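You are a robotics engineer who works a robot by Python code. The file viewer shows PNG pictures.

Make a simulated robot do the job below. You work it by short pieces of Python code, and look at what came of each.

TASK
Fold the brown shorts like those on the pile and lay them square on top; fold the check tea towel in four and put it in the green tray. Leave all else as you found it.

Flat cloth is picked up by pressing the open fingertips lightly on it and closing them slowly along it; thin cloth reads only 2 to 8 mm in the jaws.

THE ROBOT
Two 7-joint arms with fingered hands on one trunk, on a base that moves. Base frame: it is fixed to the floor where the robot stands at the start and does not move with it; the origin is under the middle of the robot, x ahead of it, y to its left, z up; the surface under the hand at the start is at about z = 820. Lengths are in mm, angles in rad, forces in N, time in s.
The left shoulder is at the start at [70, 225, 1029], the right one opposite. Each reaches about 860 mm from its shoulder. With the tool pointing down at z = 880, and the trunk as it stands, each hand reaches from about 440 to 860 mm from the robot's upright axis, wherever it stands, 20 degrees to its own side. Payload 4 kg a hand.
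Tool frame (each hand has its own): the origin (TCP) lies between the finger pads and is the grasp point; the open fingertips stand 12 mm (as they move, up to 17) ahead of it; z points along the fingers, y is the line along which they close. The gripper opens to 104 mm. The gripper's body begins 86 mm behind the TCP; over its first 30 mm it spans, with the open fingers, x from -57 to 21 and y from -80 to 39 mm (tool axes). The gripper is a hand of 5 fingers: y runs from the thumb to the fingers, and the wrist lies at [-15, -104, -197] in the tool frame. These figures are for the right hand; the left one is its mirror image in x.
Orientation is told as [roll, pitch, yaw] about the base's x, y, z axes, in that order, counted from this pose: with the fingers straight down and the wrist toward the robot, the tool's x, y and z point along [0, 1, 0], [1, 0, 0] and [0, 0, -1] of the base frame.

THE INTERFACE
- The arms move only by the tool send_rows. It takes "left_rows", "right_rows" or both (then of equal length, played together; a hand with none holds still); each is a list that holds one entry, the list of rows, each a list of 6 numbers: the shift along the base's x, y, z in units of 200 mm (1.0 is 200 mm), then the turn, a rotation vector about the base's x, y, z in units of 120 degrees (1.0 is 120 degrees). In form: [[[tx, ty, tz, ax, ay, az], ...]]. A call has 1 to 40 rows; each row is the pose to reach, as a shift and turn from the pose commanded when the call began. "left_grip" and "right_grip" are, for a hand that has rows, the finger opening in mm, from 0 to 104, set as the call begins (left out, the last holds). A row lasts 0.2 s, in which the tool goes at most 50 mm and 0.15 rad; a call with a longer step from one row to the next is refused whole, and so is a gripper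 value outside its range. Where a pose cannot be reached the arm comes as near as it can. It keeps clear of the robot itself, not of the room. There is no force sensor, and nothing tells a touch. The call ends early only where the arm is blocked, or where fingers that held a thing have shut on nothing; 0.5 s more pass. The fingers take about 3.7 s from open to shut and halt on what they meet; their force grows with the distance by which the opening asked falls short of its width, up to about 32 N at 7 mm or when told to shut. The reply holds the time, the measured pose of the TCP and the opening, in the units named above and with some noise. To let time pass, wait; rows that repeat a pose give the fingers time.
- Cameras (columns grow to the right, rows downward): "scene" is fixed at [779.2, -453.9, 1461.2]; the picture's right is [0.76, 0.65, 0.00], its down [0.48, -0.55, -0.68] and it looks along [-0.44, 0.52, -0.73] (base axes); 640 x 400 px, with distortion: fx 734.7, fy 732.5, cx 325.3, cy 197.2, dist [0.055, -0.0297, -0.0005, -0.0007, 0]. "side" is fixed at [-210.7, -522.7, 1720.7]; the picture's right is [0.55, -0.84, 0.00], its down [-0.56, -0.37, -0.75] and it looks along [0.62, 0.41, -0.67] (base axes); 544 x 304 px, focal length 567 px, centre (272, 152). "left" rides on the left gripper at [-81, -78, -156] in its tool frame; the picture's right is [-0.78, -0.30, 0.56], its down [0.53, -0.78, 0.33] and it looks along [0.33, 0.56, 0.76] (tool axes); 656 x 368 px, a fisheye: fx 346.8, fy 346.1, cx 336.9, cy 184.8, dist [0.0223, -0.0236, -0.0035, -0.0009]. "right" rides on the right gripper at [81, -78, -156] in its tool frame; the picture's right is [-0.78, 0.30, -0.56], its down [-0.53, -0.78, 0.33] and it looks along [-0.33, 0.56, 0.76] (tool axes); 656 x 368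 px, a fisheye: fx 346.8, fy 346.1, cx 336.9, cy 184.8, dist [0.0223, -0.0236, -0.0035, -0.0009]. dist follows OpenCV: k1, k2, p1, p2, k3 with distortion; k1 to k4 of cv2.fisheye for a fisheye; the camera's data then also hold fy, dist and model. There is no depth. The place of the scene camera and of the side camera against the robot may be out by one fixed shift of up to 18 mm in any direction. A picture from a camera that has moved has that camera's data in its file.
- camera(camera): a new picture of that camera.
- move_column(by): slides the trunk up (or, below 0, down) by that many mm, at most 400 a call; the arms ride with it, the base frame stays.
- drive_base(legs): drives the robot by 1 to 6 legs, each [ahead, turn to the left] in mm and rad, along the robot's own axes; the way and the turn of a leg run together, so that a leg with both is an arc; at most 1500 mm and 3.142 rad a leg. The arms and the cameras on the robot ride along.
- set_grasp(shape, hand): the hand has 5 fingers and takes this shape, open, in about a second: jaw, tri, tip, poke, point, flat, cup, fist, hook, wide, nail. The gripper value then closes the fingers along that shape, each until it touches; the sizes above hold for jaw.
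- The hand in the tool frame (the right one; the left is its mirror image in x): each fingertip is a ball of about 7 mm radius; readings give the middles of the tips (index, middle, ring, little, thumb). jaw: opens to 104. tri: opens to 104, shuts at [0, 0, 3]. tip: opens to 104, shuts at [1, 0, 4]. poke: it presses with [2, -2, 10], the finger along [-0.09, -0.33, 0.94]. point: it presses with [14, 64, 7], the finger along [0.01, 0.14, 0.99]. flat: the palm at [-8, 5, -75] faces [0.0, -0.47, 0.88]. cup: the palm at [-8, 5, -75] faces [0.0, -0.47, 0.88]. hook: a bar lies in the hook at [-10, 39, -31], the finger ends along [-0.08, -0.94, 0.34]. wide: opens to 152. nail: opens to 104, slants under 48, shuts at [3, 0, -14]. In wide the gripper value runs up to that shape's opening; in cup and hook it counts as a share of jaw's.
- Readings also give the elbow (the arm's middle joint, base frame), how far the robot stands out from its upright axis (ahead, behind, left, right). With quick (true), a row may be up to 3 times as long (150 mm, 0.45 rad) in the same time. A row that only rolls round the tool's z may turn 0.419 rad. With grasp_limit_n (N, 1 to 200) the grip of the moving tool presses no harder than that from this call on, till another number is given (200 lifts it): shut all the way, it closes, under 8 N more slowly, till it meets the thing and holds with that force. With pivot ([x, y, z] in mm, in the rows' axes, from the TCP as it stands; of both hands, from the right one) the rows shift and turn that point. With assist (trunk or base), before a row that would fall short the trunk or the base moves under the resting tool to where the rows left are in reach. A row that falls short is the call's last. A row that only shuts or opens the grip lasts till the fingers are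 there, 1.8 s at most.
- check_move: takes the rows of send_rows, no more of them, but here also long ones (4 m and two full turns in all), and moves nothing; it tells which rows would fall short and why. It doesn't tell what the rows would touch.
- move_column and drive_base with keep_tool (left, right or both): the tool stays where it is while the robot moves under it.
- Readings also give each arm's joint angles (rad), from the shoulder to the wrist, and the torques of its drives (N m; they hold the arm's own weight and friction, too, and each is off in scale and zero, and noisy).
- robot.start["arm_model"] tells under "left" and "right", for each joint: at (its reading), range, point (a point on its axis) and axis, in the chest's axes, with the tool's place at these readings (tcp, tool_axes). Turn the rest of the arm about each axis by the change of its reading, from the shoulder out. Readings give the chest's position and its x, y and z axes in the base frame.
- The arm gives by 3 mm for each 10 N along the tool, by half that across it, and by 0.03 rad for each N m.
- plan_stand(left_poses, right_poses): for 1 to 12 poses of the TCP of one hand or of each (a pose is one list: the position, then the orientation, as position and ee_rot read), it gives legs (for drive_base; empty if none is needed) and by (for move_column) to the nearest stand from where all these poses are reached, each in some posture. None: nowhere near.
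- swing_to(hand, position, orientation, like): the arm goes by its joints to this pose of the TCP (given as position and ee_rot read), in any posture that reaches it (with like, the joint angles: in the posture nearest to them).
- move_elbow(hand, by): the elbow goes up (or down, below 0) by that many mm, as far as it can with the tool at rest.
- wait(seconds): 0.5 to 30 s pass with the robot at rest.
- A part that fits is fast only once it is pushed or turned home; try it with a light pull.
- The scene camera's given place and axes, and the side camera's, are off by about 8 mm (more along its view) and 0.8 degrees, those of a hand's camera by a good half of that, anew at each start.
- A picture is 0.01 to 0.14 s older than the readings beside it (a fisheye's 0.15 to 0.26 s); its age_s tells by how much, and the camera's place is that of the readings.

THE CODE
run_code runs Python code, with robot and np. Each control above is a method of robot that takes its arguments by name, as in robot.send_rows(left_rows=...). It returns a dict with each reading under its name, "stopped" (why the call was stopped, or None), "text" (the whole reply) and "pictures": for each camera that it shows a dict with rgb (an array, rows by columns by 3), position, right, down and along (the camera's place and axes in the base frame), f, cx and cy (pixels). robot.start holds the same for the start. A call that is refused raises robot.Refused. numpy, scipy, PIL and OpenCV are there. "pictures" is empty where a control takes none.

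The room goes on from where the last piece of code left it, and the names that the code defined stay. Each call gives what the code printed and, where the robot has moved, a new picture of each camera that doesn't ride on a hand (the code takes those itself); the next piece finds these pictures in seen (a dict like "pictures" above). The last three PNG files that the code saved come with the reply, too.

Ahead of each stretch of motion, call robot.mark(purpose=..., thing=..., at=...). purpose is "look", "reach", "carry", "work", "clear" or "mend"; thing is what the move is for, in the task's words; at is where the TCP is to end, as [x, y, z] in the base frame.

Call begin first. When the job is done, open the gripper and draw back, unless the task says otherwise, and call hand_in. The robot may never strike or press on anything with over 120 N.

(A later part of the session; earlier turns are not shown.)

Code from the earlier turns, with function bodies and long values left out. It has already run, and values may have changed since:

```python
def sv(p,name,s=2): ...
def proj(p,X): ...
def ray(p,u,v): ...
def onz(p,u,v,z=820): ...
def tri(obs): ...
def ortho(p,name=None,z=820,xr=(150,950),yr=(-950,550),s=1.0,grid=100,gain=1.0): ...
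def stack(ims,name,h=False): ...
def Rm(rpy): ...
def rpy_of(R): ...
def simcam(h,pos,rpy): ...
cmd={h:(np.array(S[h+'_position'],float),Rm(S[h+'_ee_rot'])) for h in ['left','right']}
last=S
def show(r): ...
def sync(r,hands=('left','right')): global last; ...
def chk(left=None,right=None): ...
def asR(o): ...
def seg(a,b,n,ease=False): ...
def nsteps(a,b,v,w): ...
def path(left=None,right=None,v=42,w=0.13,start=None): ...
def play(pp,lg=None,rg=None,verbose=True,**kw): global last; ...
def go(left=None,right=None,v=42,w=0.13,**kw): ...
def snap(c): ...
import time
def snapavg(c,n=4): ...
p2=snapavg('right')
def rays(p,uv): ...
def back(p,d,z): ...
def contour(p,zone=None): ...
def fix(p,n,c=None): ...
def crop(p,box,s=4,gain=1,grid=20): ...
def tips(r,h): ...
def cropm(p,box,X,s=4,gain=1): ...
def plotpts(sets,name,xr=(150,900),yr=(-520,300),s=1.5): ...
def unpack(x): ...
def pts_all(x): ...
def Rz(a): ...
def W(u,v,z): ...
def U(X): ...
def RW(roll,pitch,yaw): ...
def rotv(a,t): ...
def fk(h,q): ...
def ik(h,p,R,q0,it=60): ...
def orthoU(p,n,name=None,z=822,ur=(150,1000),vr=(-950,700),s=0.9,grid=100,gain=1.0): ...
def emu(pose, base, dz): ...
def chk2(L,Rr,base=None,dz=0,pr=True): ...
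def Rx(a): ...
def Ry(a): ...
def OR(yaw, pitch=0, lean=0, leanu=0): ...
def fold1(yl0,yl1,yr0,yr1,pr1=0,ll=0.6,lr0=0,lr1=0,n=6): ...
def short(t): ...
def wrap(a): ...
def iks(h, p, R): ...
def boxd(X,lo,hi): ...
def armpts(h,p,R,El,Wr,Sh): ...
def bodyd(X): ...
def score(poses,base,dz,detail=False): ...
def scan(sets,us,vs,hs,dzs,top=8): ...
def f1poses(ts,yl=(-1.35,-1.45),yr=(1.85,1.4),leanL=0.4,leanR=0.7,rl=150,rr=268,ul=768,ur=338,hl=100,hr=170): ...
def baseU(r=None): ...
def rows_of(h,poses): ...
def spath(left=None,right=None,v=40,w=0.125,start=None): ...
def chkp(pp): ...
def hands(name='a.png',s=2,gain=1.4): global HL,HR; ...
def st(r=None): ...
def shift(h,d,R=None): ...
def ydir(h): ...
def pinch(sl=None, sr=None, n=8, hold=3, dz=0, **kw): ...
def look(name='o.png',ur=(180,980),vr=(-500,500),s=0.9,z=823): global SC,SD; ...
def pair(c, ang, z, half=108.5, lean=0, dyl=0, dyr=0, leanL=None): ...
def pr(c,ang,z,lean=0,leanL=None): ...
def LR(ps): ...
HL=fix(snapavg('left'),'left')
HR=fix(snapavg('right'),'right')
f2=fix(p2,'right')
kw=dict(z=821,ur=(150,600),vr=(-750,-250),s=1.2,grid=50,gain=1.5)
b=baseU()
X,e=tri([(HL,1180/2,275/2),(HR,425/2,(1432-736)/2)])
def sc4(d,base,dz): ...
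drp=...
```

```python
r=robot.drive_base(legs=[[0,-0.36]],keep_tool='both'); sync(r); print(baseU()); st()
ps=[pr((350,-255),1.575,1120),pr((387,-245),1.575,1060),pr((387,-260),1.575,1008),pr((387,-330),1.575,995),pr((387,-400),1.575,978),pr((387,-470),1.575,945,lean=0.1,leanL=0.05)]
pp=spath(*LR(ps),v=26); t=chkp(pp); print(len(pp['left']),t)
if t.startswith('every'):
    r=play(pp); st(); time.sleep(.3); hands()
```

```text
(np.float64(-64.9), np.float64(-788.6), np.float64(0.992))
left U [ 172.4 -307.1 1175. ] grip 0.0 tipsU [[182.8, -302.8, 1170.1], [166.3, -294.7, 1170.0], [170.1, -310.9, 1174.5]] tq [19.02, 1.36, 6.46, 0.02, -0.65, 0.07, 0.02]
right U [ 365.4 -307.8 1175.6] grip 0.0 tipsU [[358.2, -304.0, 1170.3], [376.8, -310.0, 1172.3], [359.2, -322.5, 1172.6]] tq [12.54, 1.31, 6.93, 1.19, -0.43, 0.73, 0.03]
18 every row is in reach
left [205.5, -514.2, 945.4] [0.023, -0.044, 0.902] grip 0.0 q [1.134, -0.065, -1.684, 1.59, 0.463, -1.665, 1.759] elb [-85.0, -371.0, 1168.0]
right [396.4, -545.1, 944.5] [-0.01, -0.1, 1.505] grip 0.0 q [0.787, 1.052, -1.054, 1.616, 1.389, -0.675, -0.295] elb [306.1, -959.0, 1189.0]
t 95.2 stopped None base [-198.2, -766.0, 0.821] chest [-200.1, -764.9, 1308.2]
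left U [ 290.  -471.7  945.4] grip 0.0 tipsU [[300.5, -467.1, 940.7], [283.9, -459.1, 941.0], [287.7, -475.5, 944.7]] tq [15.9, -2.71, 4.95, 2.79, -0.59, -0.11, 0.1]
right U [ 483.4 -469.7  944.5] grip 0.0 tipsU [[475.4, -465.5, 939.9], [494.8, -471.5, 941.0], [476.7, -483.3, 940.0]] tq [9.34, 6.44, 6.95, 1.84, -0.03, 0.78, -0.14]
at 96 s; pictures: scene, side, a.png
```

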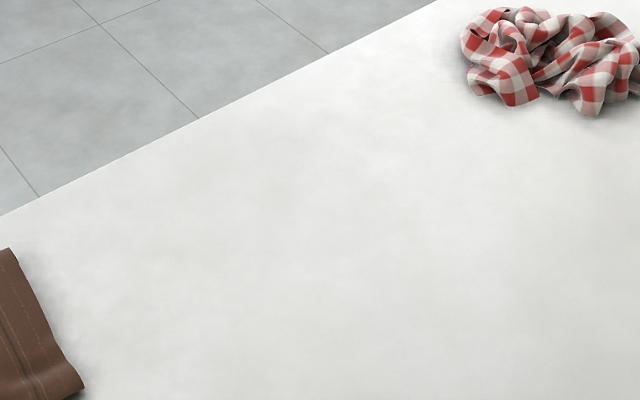

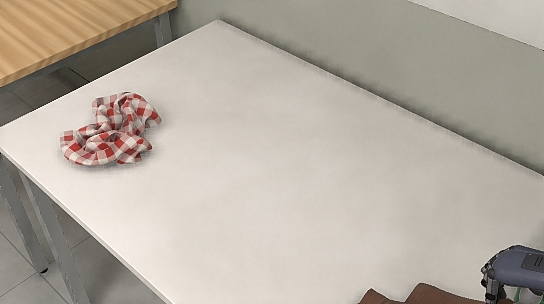

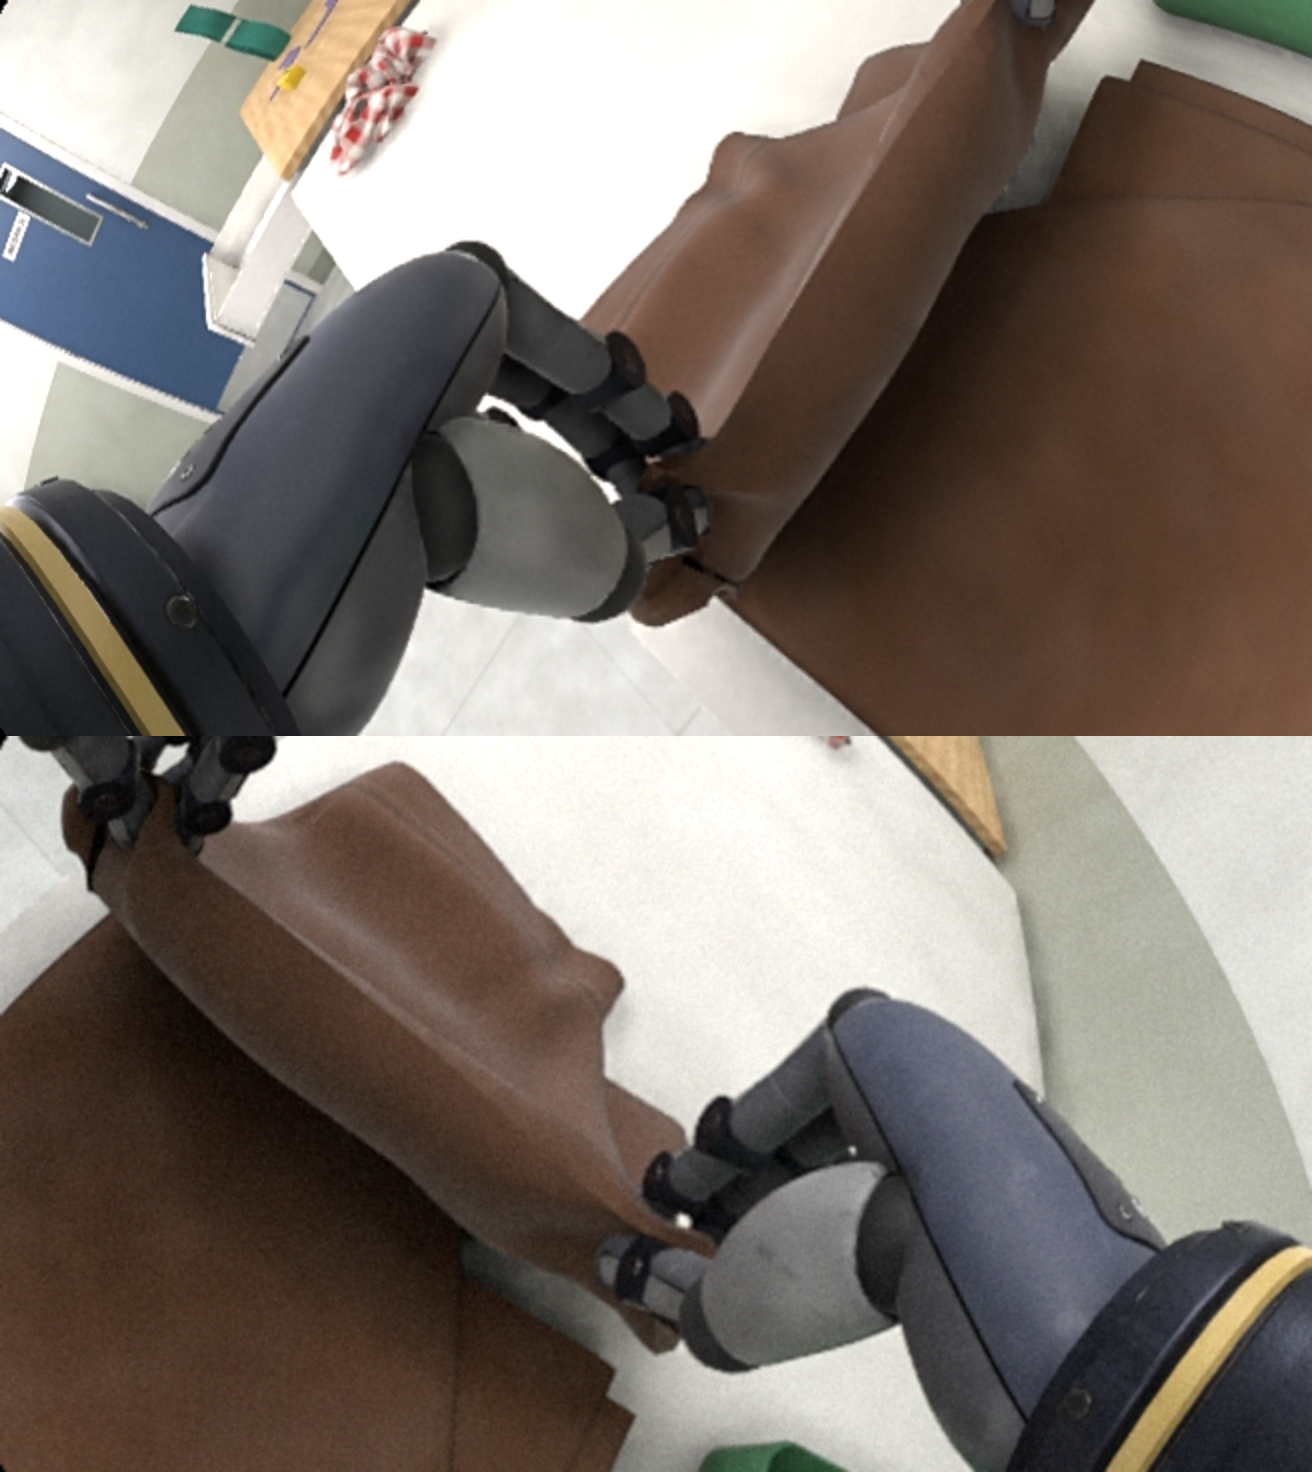

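```python
for nm,obs in [('hem top',[(HL,1103/2,77/2),(HR,612/2,(1367-736)/2),(f2,93,113.5)]),('hem low',[(HL,1141/2,61/2),(HR,633/2,(1416-736)/2),(f2,96,97.5)])]:
    X,e=tri(obs); print(nm,U(X).round(1),e)
r=robot.drive_base(legs=[[0,-0.55]],keep_tool='both'); sync(r); print(baseU()); st()
ps=[pr((387,-540),1.575,912,lean=0.25,leanL=0.15),pr((387,-600),1.575,895,lean=0.38,leanL=0.22),pr((387,-640),1.575,884,lean=0.45,leanL=0.25)]
pp=spath(*LR(ps),v=20); t=chkp(pp); print(len(pp['left']),t)
if t.startswith('every'):
    r=play(pp); st(); time.sleep(.3); hands()
    kw=dict(z=858,ur=(180,620),vr=(-720,-320),s=2,grid=50,gain=1.5)
    stack([orthoU(HL,'left',**kw),orthoU(HR,'right',**kw)],'o.png',True)
```

```text
hem top [ 534.  -472.2  839.2] [1.2, 1.7, 2.8]
hem low [ 553.4 -485.4  835.5] [1.3, 2.5, 3.8]
(np.float64(-65.1), np.float64(-786.3), np.float64(0.43))
left U [ 292.2 -472.9  944.5] grip 0.0 tipsU [[302.7, -468.3, 939.8], [286.2, -460.2, 940.1], [290.0, -476.6, 943.8]] tq [14.36, 1.57, 4.35, 3.25, -0.24, -0.29, 0.06]
right U [ 485.6 -473.4  944.7] grip 0.0 tipsU [[477.6, -469.1, 940.1], [496.9, -475.3, 941.2], [478.7, -486.9, 940.2]] tq [13.68, -0.57, 4.96, 3.95, 0.05, 0.97, 0.03]
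9 every row is in reach
left [177.0, -680.1, 884.2] [0.124, -0.222, 0.892] grip 0.0 q [1.166, -0.136, -2.051, 1.634, 0.75, -2.012, 2.536] elb [109.0, -512.0, 1171.0]
right [368.0, -712.3, 883.9] [-0.049, -0.447, 1.517] grip 0.0 q [0.583, 0.599, -0.848, 1.319, 1.864, -0.754, -1.33] elb [131.0, -1088.0, 1079.9]
t 103.4 stopped None base [-198.0, -763.7, 0.261] chest [-200.2, -763.7, 1307.7]
left U [ 290.2 -640.   884.2] grip 0.0 tipsU [[301.1, -632.8, 880.7], [284.0, -626.8, 882.5], [287.9, -643.6, 882.8]] tq [13.45, -3.21, 4.47, 2.67, -0.04, -0.24, 0.13]
right U [ 483.9 -639.3  883.9] grip 0.0 tipsU [[476.4, -632.7, 881.6], [494.5, -638.7, 880.9], [477.4, -649.7, 877.0]] tq [9.97, 3.02, 5.57, 4.4, 0.46, 0.55, -0.06]
at 104 s; pictures: scene, side, a.png, o.png
```

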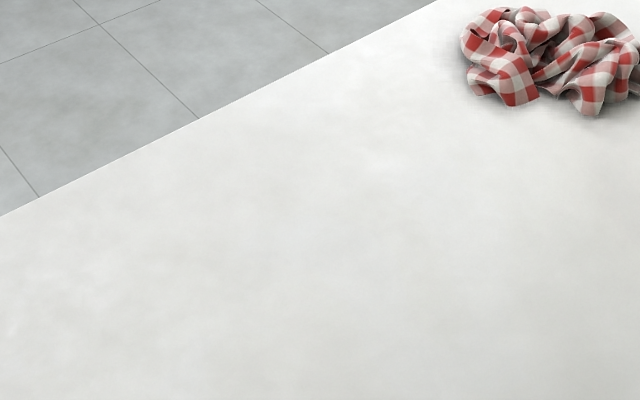

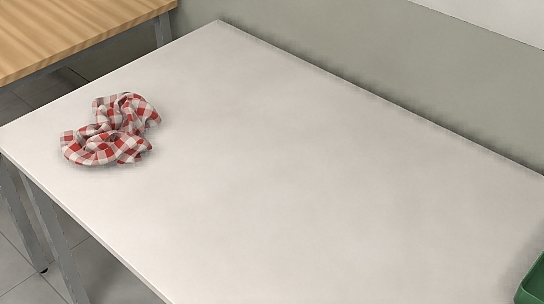

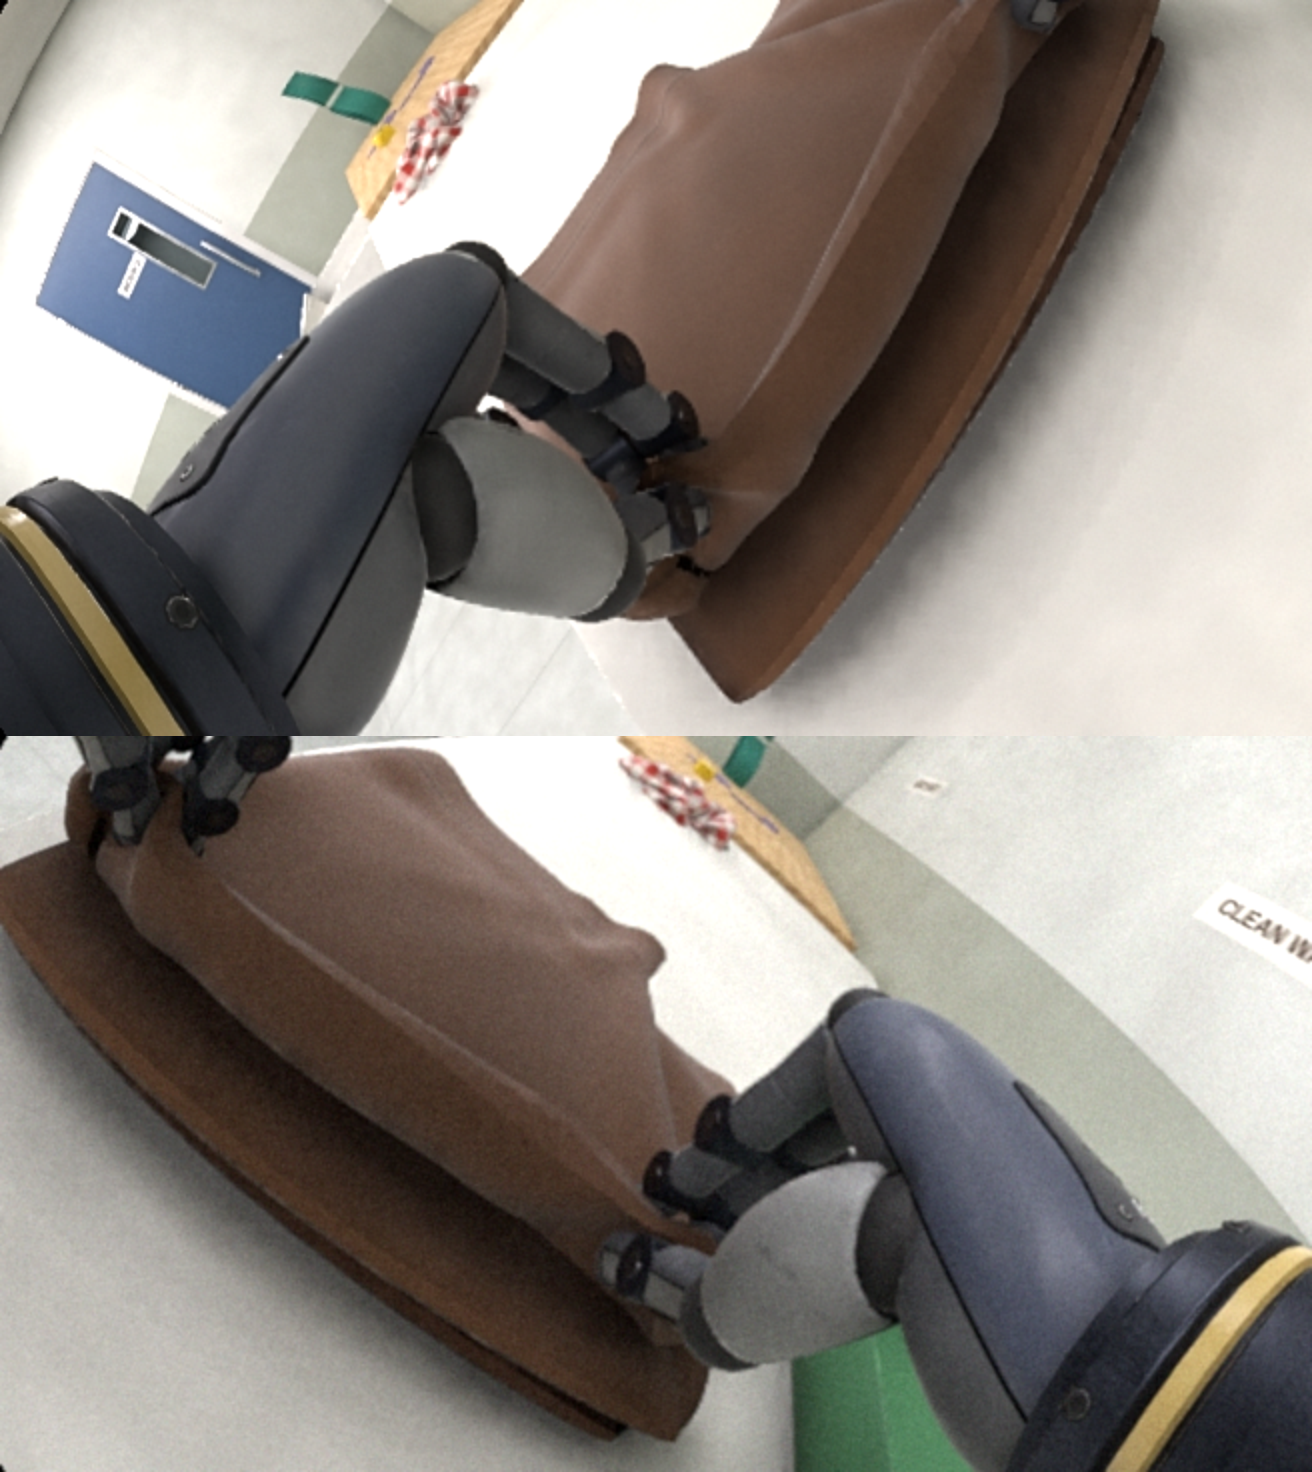

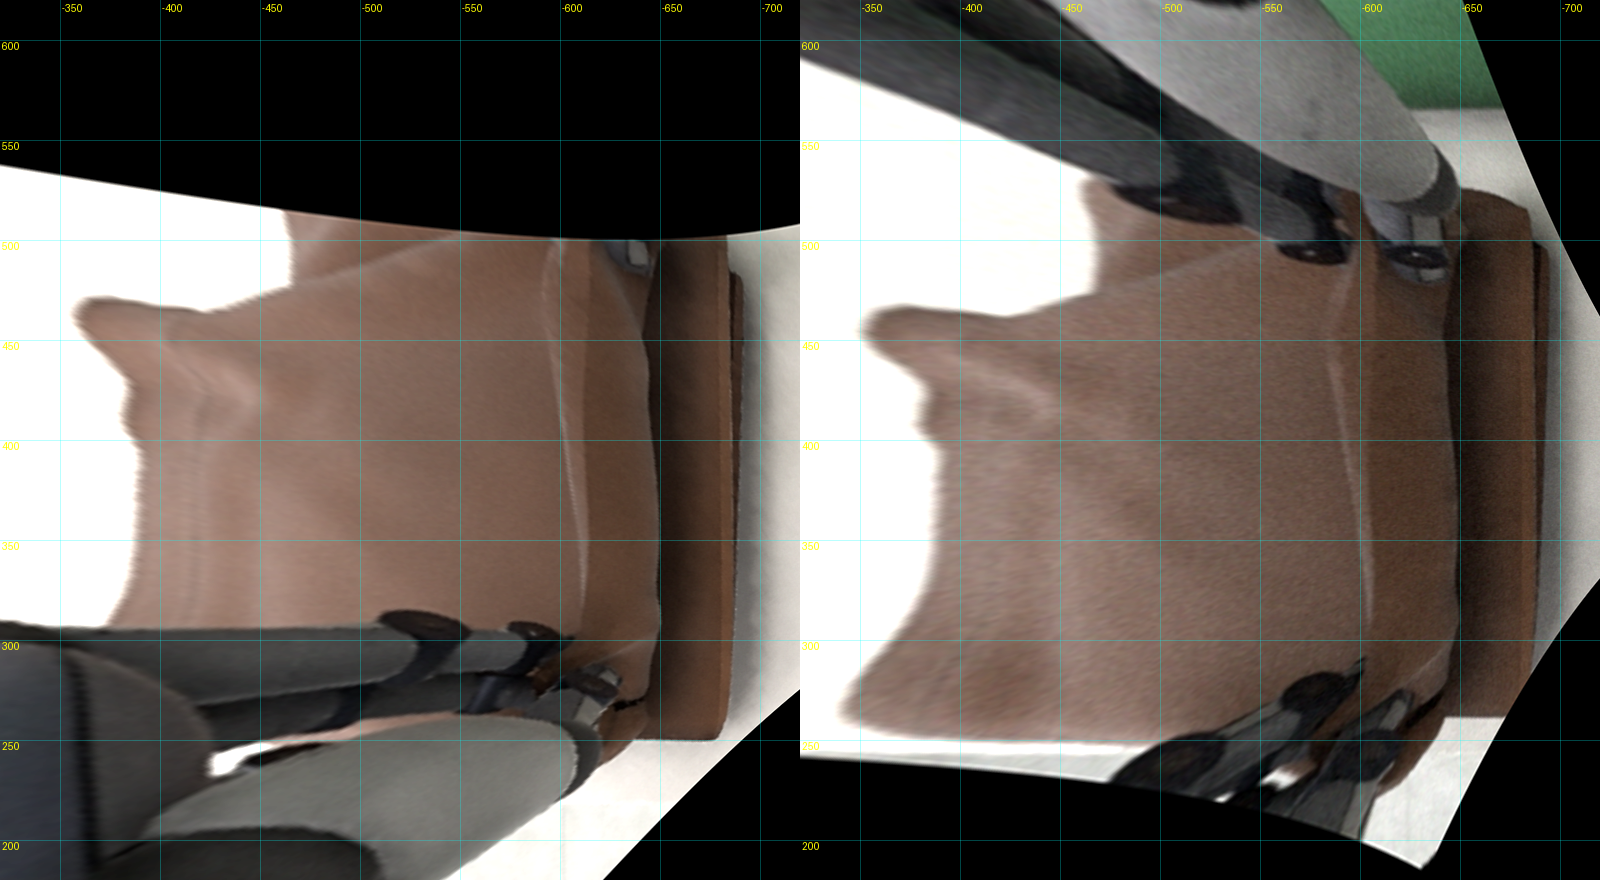

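```python
for nm,obs in [('fold near',[(HL,738/2,702/2),(f2,330.5,214)]),('fold far',[(HR,675/2,(1440-736)/2),(f2,226.5,48.7)]),('my waist far corner',[(HL,660/2,66/2),(HR,660/2,(945-736)/2)])]:
    X,e=tri(obs); print(nm,U(X).round(1),e)
for z in (845,850,855,860,870):
    print(z,'pile edge L',U(onz(HL,965/2,405/2,z)).round(),'my fold L',U(onz(HL,905/2,312/2,z)).round(),'my waist L',U(onz(HL,575/2,215/2,z)).round(),'R',U(onz(HR,530/2,(862-736)/2,z)).round())
```

```text
fold near [ 247.6 -668.9  844. ] [2.6, 2.6]
fold far [ 524.4 -670.   841.8] [3.8, 3.8]
my waist far corner [ 454.7 -413.   874.2] [1.1, 1.1]
845 pile edge L [ 353. -676.  845.] my fold L [ 371. -639.  845.] my waist L [ 359. -364.  845.] R [ 362. -359.  845.]
850 pile edge L [ 352. -679.  850.] my fold L [ 370. -643.  850.] my waist L [ 358. -377.  850.] R [ 364. -374.  850.]
855 pile edge L [ 351. -682.  855.] my fold L [ 369. -647.  855.] my waist L [ 357. -390.  855.] R [ 365. -388.  855.]
860 pile edge L [ 350. -686.  860.] my fold L [ 367. -652.  860.] my waist L [ 355. -402.  860.] R [ 367. -403.  860.]
870 pile edge L [ 349. -692.  870.] my fold L [ 364. -660.  870.] my waist L [ 353. -428.  870.] R [ 370. -432.  870.]
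at 104 s; pictures: none, as the robot has not moved
```

```python
ps=[pr((386,-659),1.575,875,lean=0.45,leanL=0.17)]
pp=path(*LR(ps),v=7); t=chkp(pp); print(t)
if t.startswith('every'):
    r=play(pp,verbose=False); st()
    robot.mark(purpose='clear',thing='brown shorts',at=list(map(float,W(490,-665,1000))))
    pp={h:seg(cmd[h],shift(h,[0,0,5]),8) for h in ['left','right']}
    r=play(pp,lg=40,rg=40,verbose=False); st()
    r=go([shift('left',[0,0,40])],[shift('right',[0,-2,40])],v=12,verbose=False); st()
    time.sleep(.3); hands()
```

```text
every row is in reach
left U [ 289.  -658.   877.6] grip 0.0 tipsU [[299.9, -651.0, 873.6], [282.8, -644.9, 874.8], [287.4, -660.7, 875.6]] tq [10.83, -4.56, 3.85, 3.61, 0.51, 0.99, 0.12]
right U [ 482.1 -657.4  876.9] grip 0.0 tipsU [[474.7, -650.8, 874.7], [492.8, -656.3, 873.0], [475.7, -667.8, 870.0]] tq [7.89, 4.7, 4.5, 3.29, 0.16, 0.21, -0.04]
left U [ 288.5 -659.5  879.8] grip 39.6 tipsU [[306.2, -638.5, 879.4], [291.8, -630.0, 881.1], [274.8, -682.0, 872.4]] tq [15.05, -2.53, 4.78, 2.01, -0.4, -0.38, 0.09]
right U [ 483.3 -658.7  880.3] grip 41.3 tipsU [[474.5, -632.3, 888.0], [490.7, -630.4, 889.8], [485.8, -683.2, 864.9]] tq [9.42, 2.98, 4.83, 5.18, 0.46, 0.18, 0.1]
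left U [ 288.7 -659.8  920.2] grip 39.6 tipsU [[306.4, -638.8, 919.8], [292.0, -630.2, 921.5], [275.1, -682.3, 912.8]] tq [15.25, -2.55, 4.9, 1.27, -0.36, -0.4, 0.06]
right U [ 482.5 -660.6  920.3] grip 41.3 tipsU [[473.7, -634.2, 928.0], [490.0, -632.4, 929.8], [485.0, -685.2, 904.9]] tq [9.07, 3.28, 5.33, 4.5, 0.56, 0.21, 0.02]
at 108 s; pictures: scene, side, a.png
```

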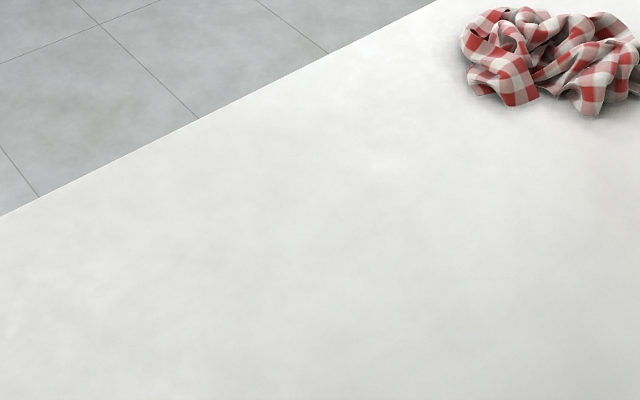

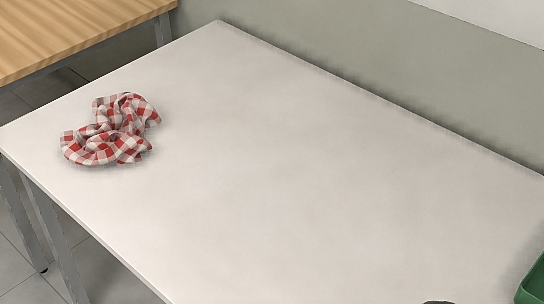

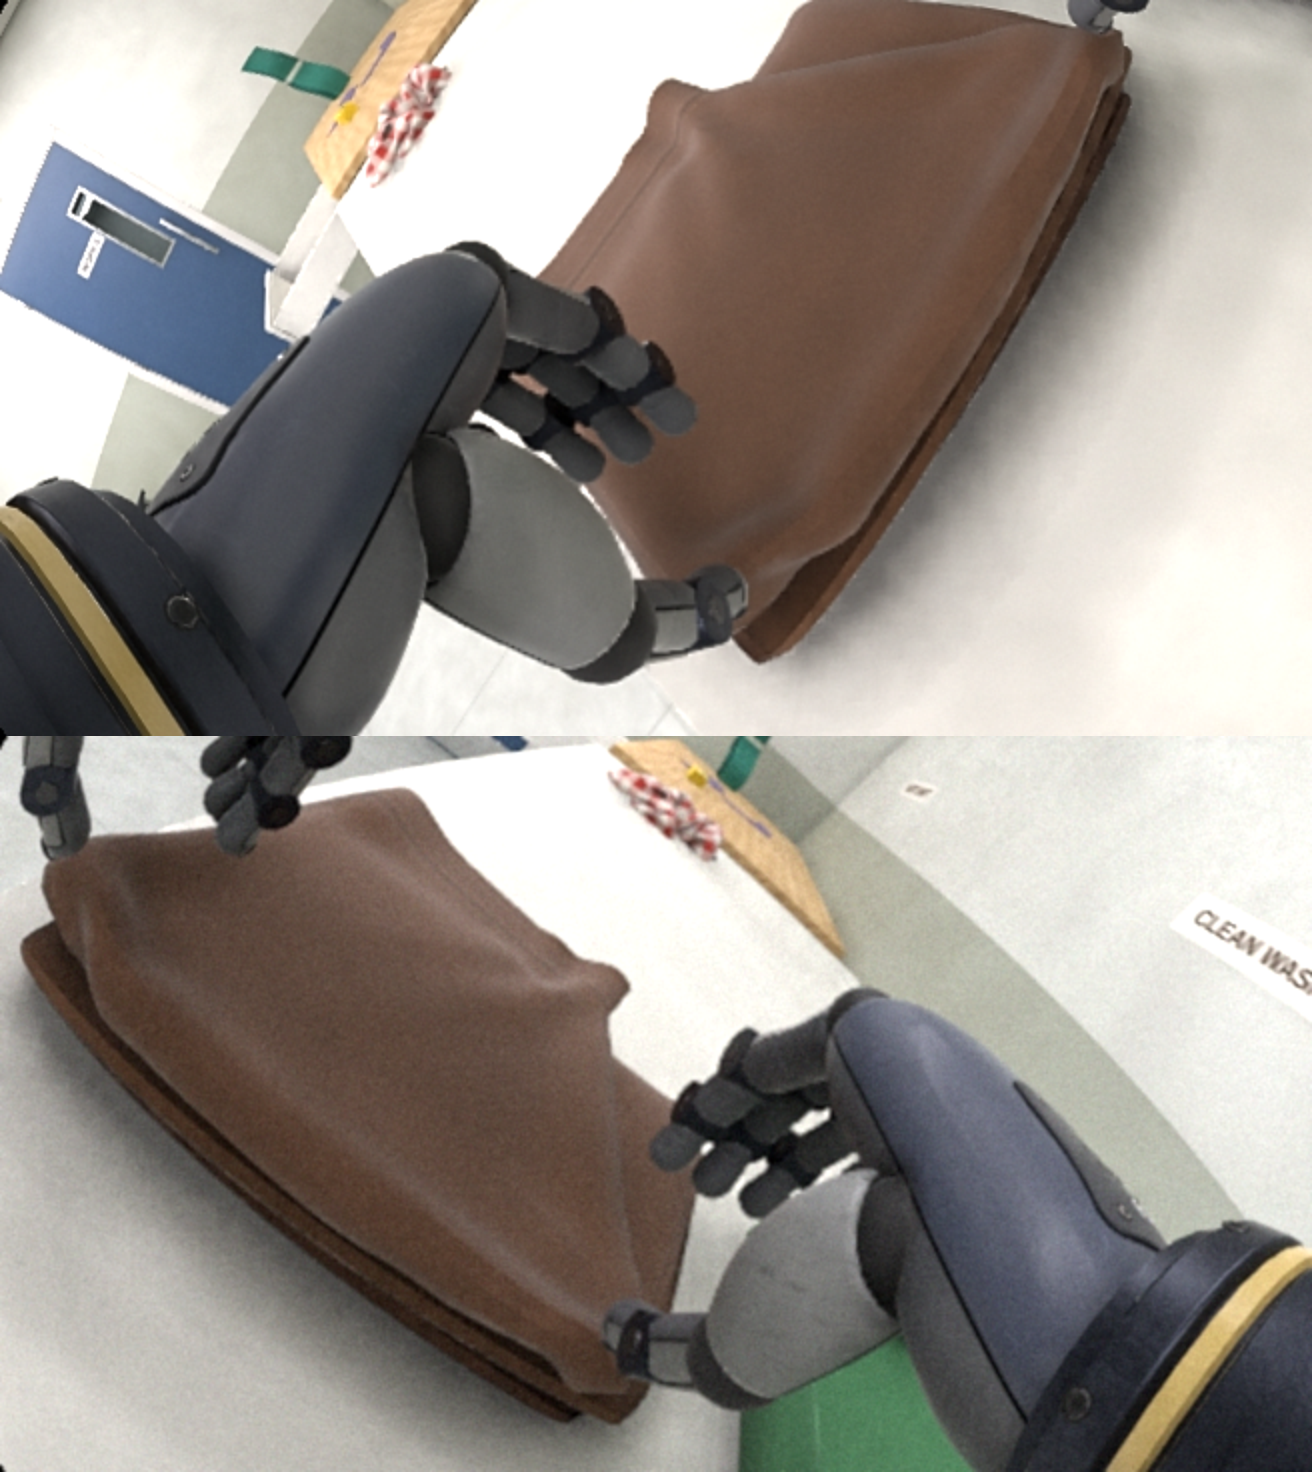

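```python
Lp=(W(270,-470,1090),OR(0.1,0.25)); Rp=(W(420,-720,1090),OR(0.9,0.25))
pts=np.array([W(245,-405,855),W(430,-405,855),W(535,-470,850),W(525,-670,850),W(248,-670,850)])
for h,(p,R) in (('left',Lp),('right',Rp)):
    print(h,np.array(proj(fix(simcam(h,p,rpy_of(R)),h),pts)).round())
pp=spath([Lp],[Rp]); t=chkp(pp); print(t)
if t.startswith('every'):
    r=play(pp,lg=60,rg=60); time.sleep(.4); hands()
    HL=fix(snapavg('left'),'left'); HR=fix(snapavg('right'),'right')
    kw=dict(z=856,ur=(180,620),vr=(-720,-320),s=1.5,grid=50,gain=1.5)
    stack([orthoU(HL,'left',**kw),orthoU(HR,'right',**kw),orthoU(p2,'right',**dict(kw,z=849))],'o.png',True)
```

```text
left [[392. 339. 352. 475. 591.]
 [280. 150.  68.   2. 181.]]
right [[ 96. 227. 300. 314.  95.]
 [ 12.   8.  52. 189. 217.]]
every row is in reach
left [185.1, -508.7, 1089.7] [-0.002, 0.25, -0.071] grip 59.5 q [1.763, 0.887, -1.798, 2.197, 1.283, -1.22, 1.042] elb [-42.0, -236.0, 1347.0]
right [291.6, -779.9, 1090.1] [-0.003, 0.244, 0.73] grip 58.6 q [1.117, 0.773, -1.026, 2.066, 1.122, -1.595, 0.66] elb [202.0, -1115.0, 1209.0]
t 111.4 stopped None base [-198.0, -763.7, 0.261] chest [-200.1, -764.4, 1308.1]
at 111 s; pictures: scene, side, a.png, o.png
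```

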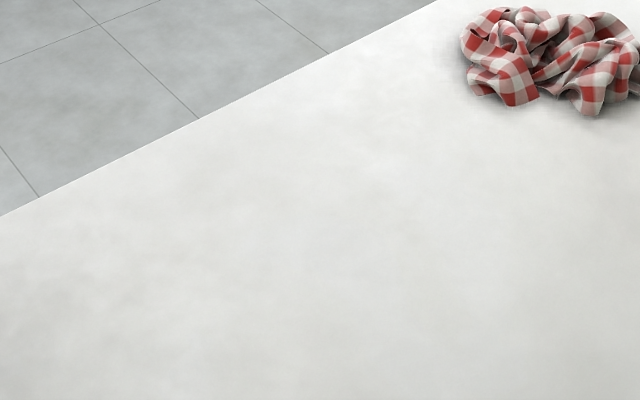

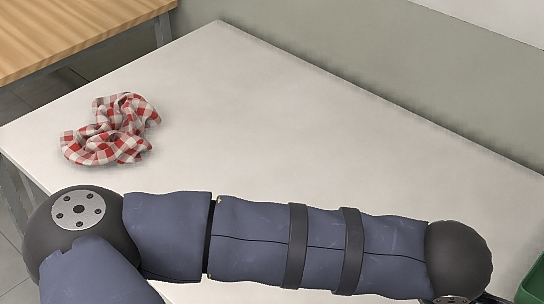

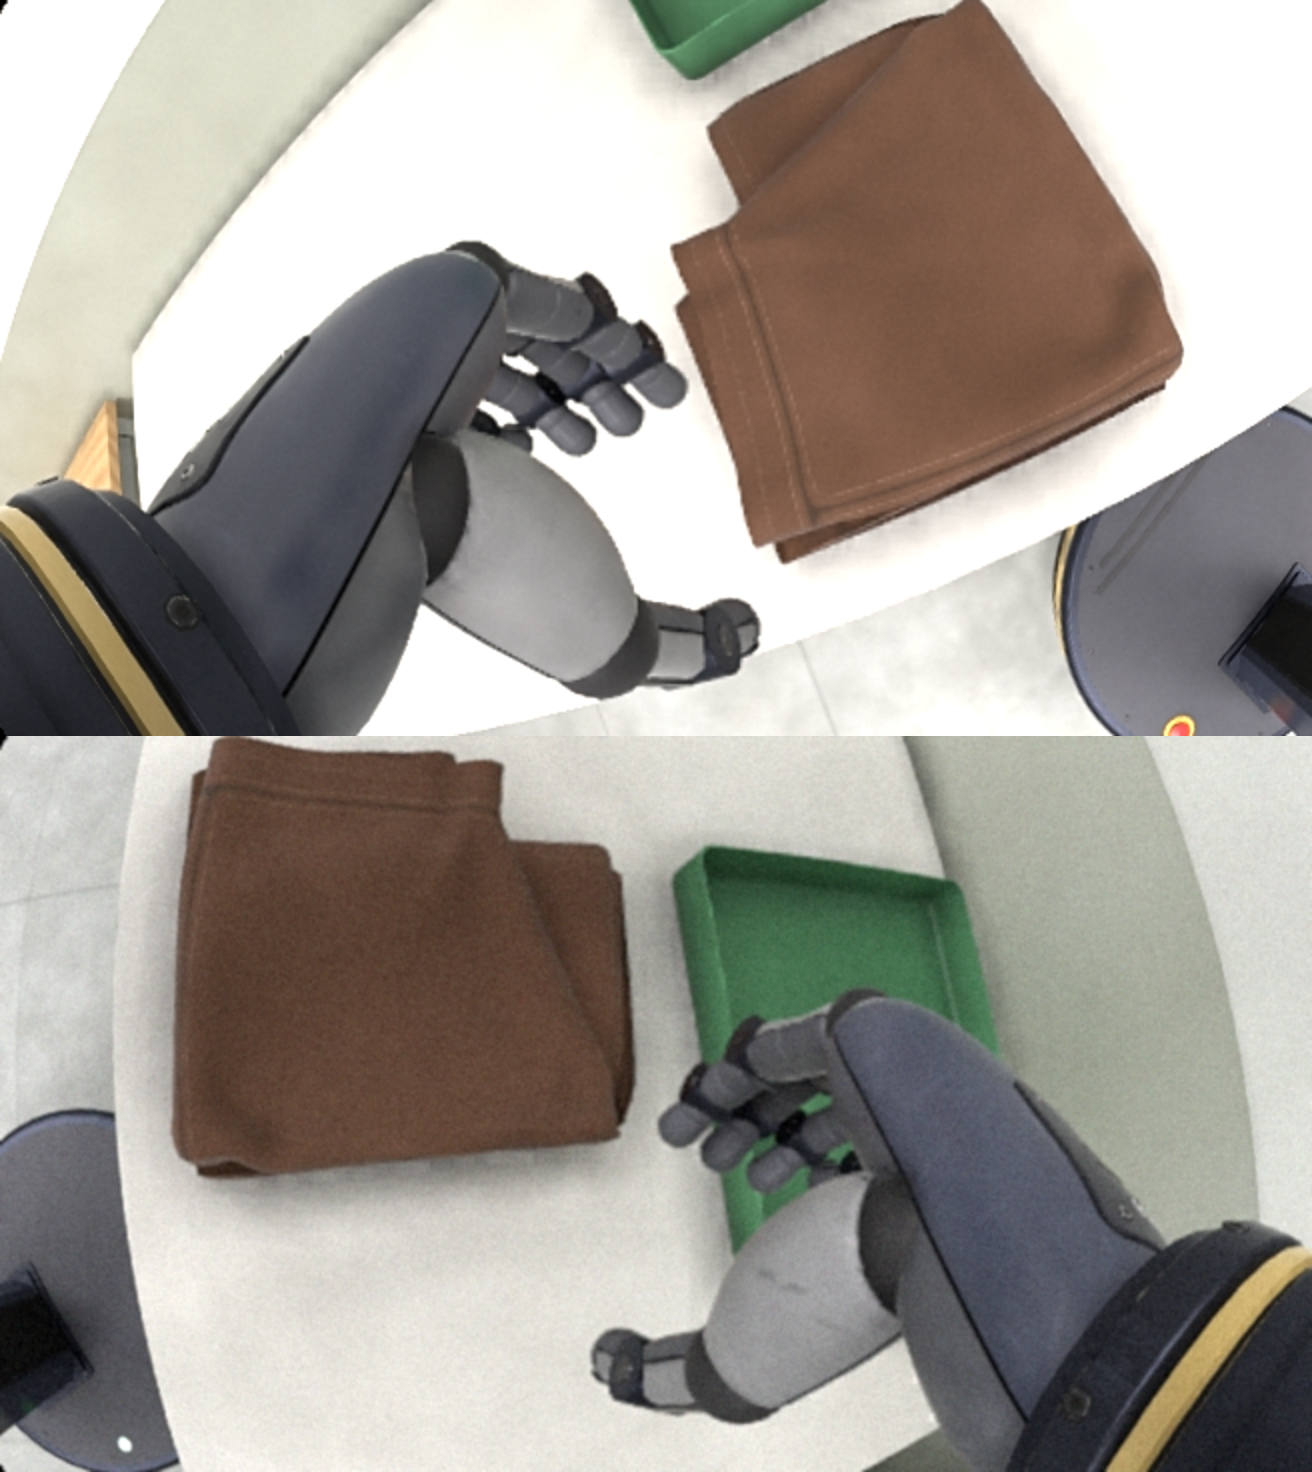

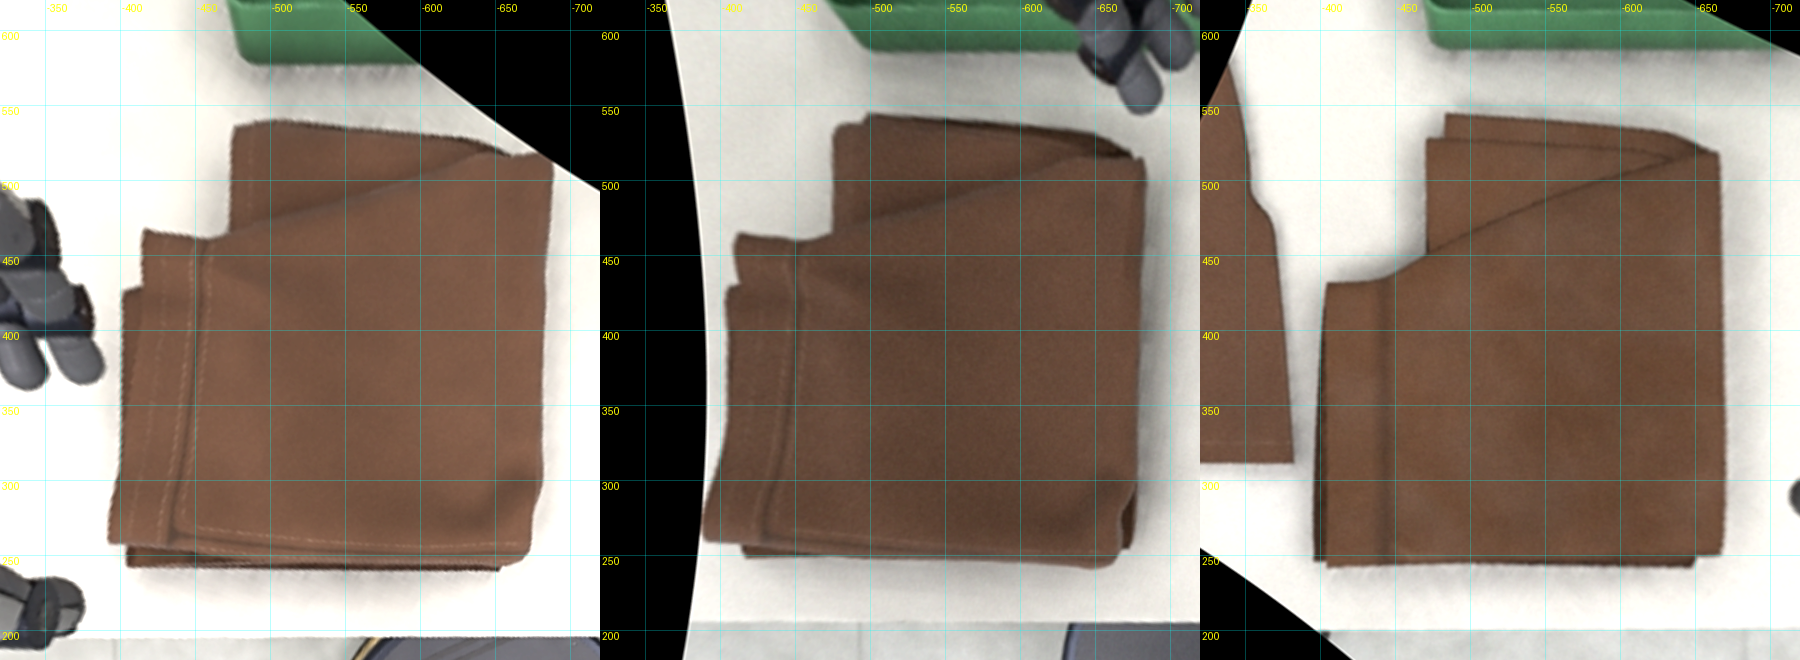

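```python
stack([crop(HL,(320,90,420,200),7,1.9,10),crop(HR,(190,0,290,90),7,2.2,10)],'a.png',True)
SD=fix(snapavg('side',6),'side'); SC=fix(snapavg('scene',6),'scene')
crop(SC,(450,0,640,130),8,1.1,10).save('b.png'); crop(SD,(50,80,175,180),10,1.15,10).save('c.png')
for nm,obs in [('waist far',[(HL,672/2,245/2),(HR,500/2,(763-736)/2)]),('band far',[(HL,727/2,228/2),(HR,503/2,(813-736)/2)]),('waist near',[(HL,752/2,546/2),(HR,213/2,(741-736)/2)]),('hem',[(HL,707/2,127/2),(HR,605/2,(848-736)/2)])]:
    X,e=tri(obs); print(nm,U(X).round(1),e)
```

```text
waist far [ 458.3 -422.4  871.6] [0.2, 0.2]
band far [ 460.  -455.5  854.7] [3.5, 3.5]
waist near [ 259.3 -390.1  855.1] [0.0, 0.0]
hem [ 538.2 -475.6  851.4] [0.0, 0.0]
at 111 s; pictures: a.png, b.png, c.png
```

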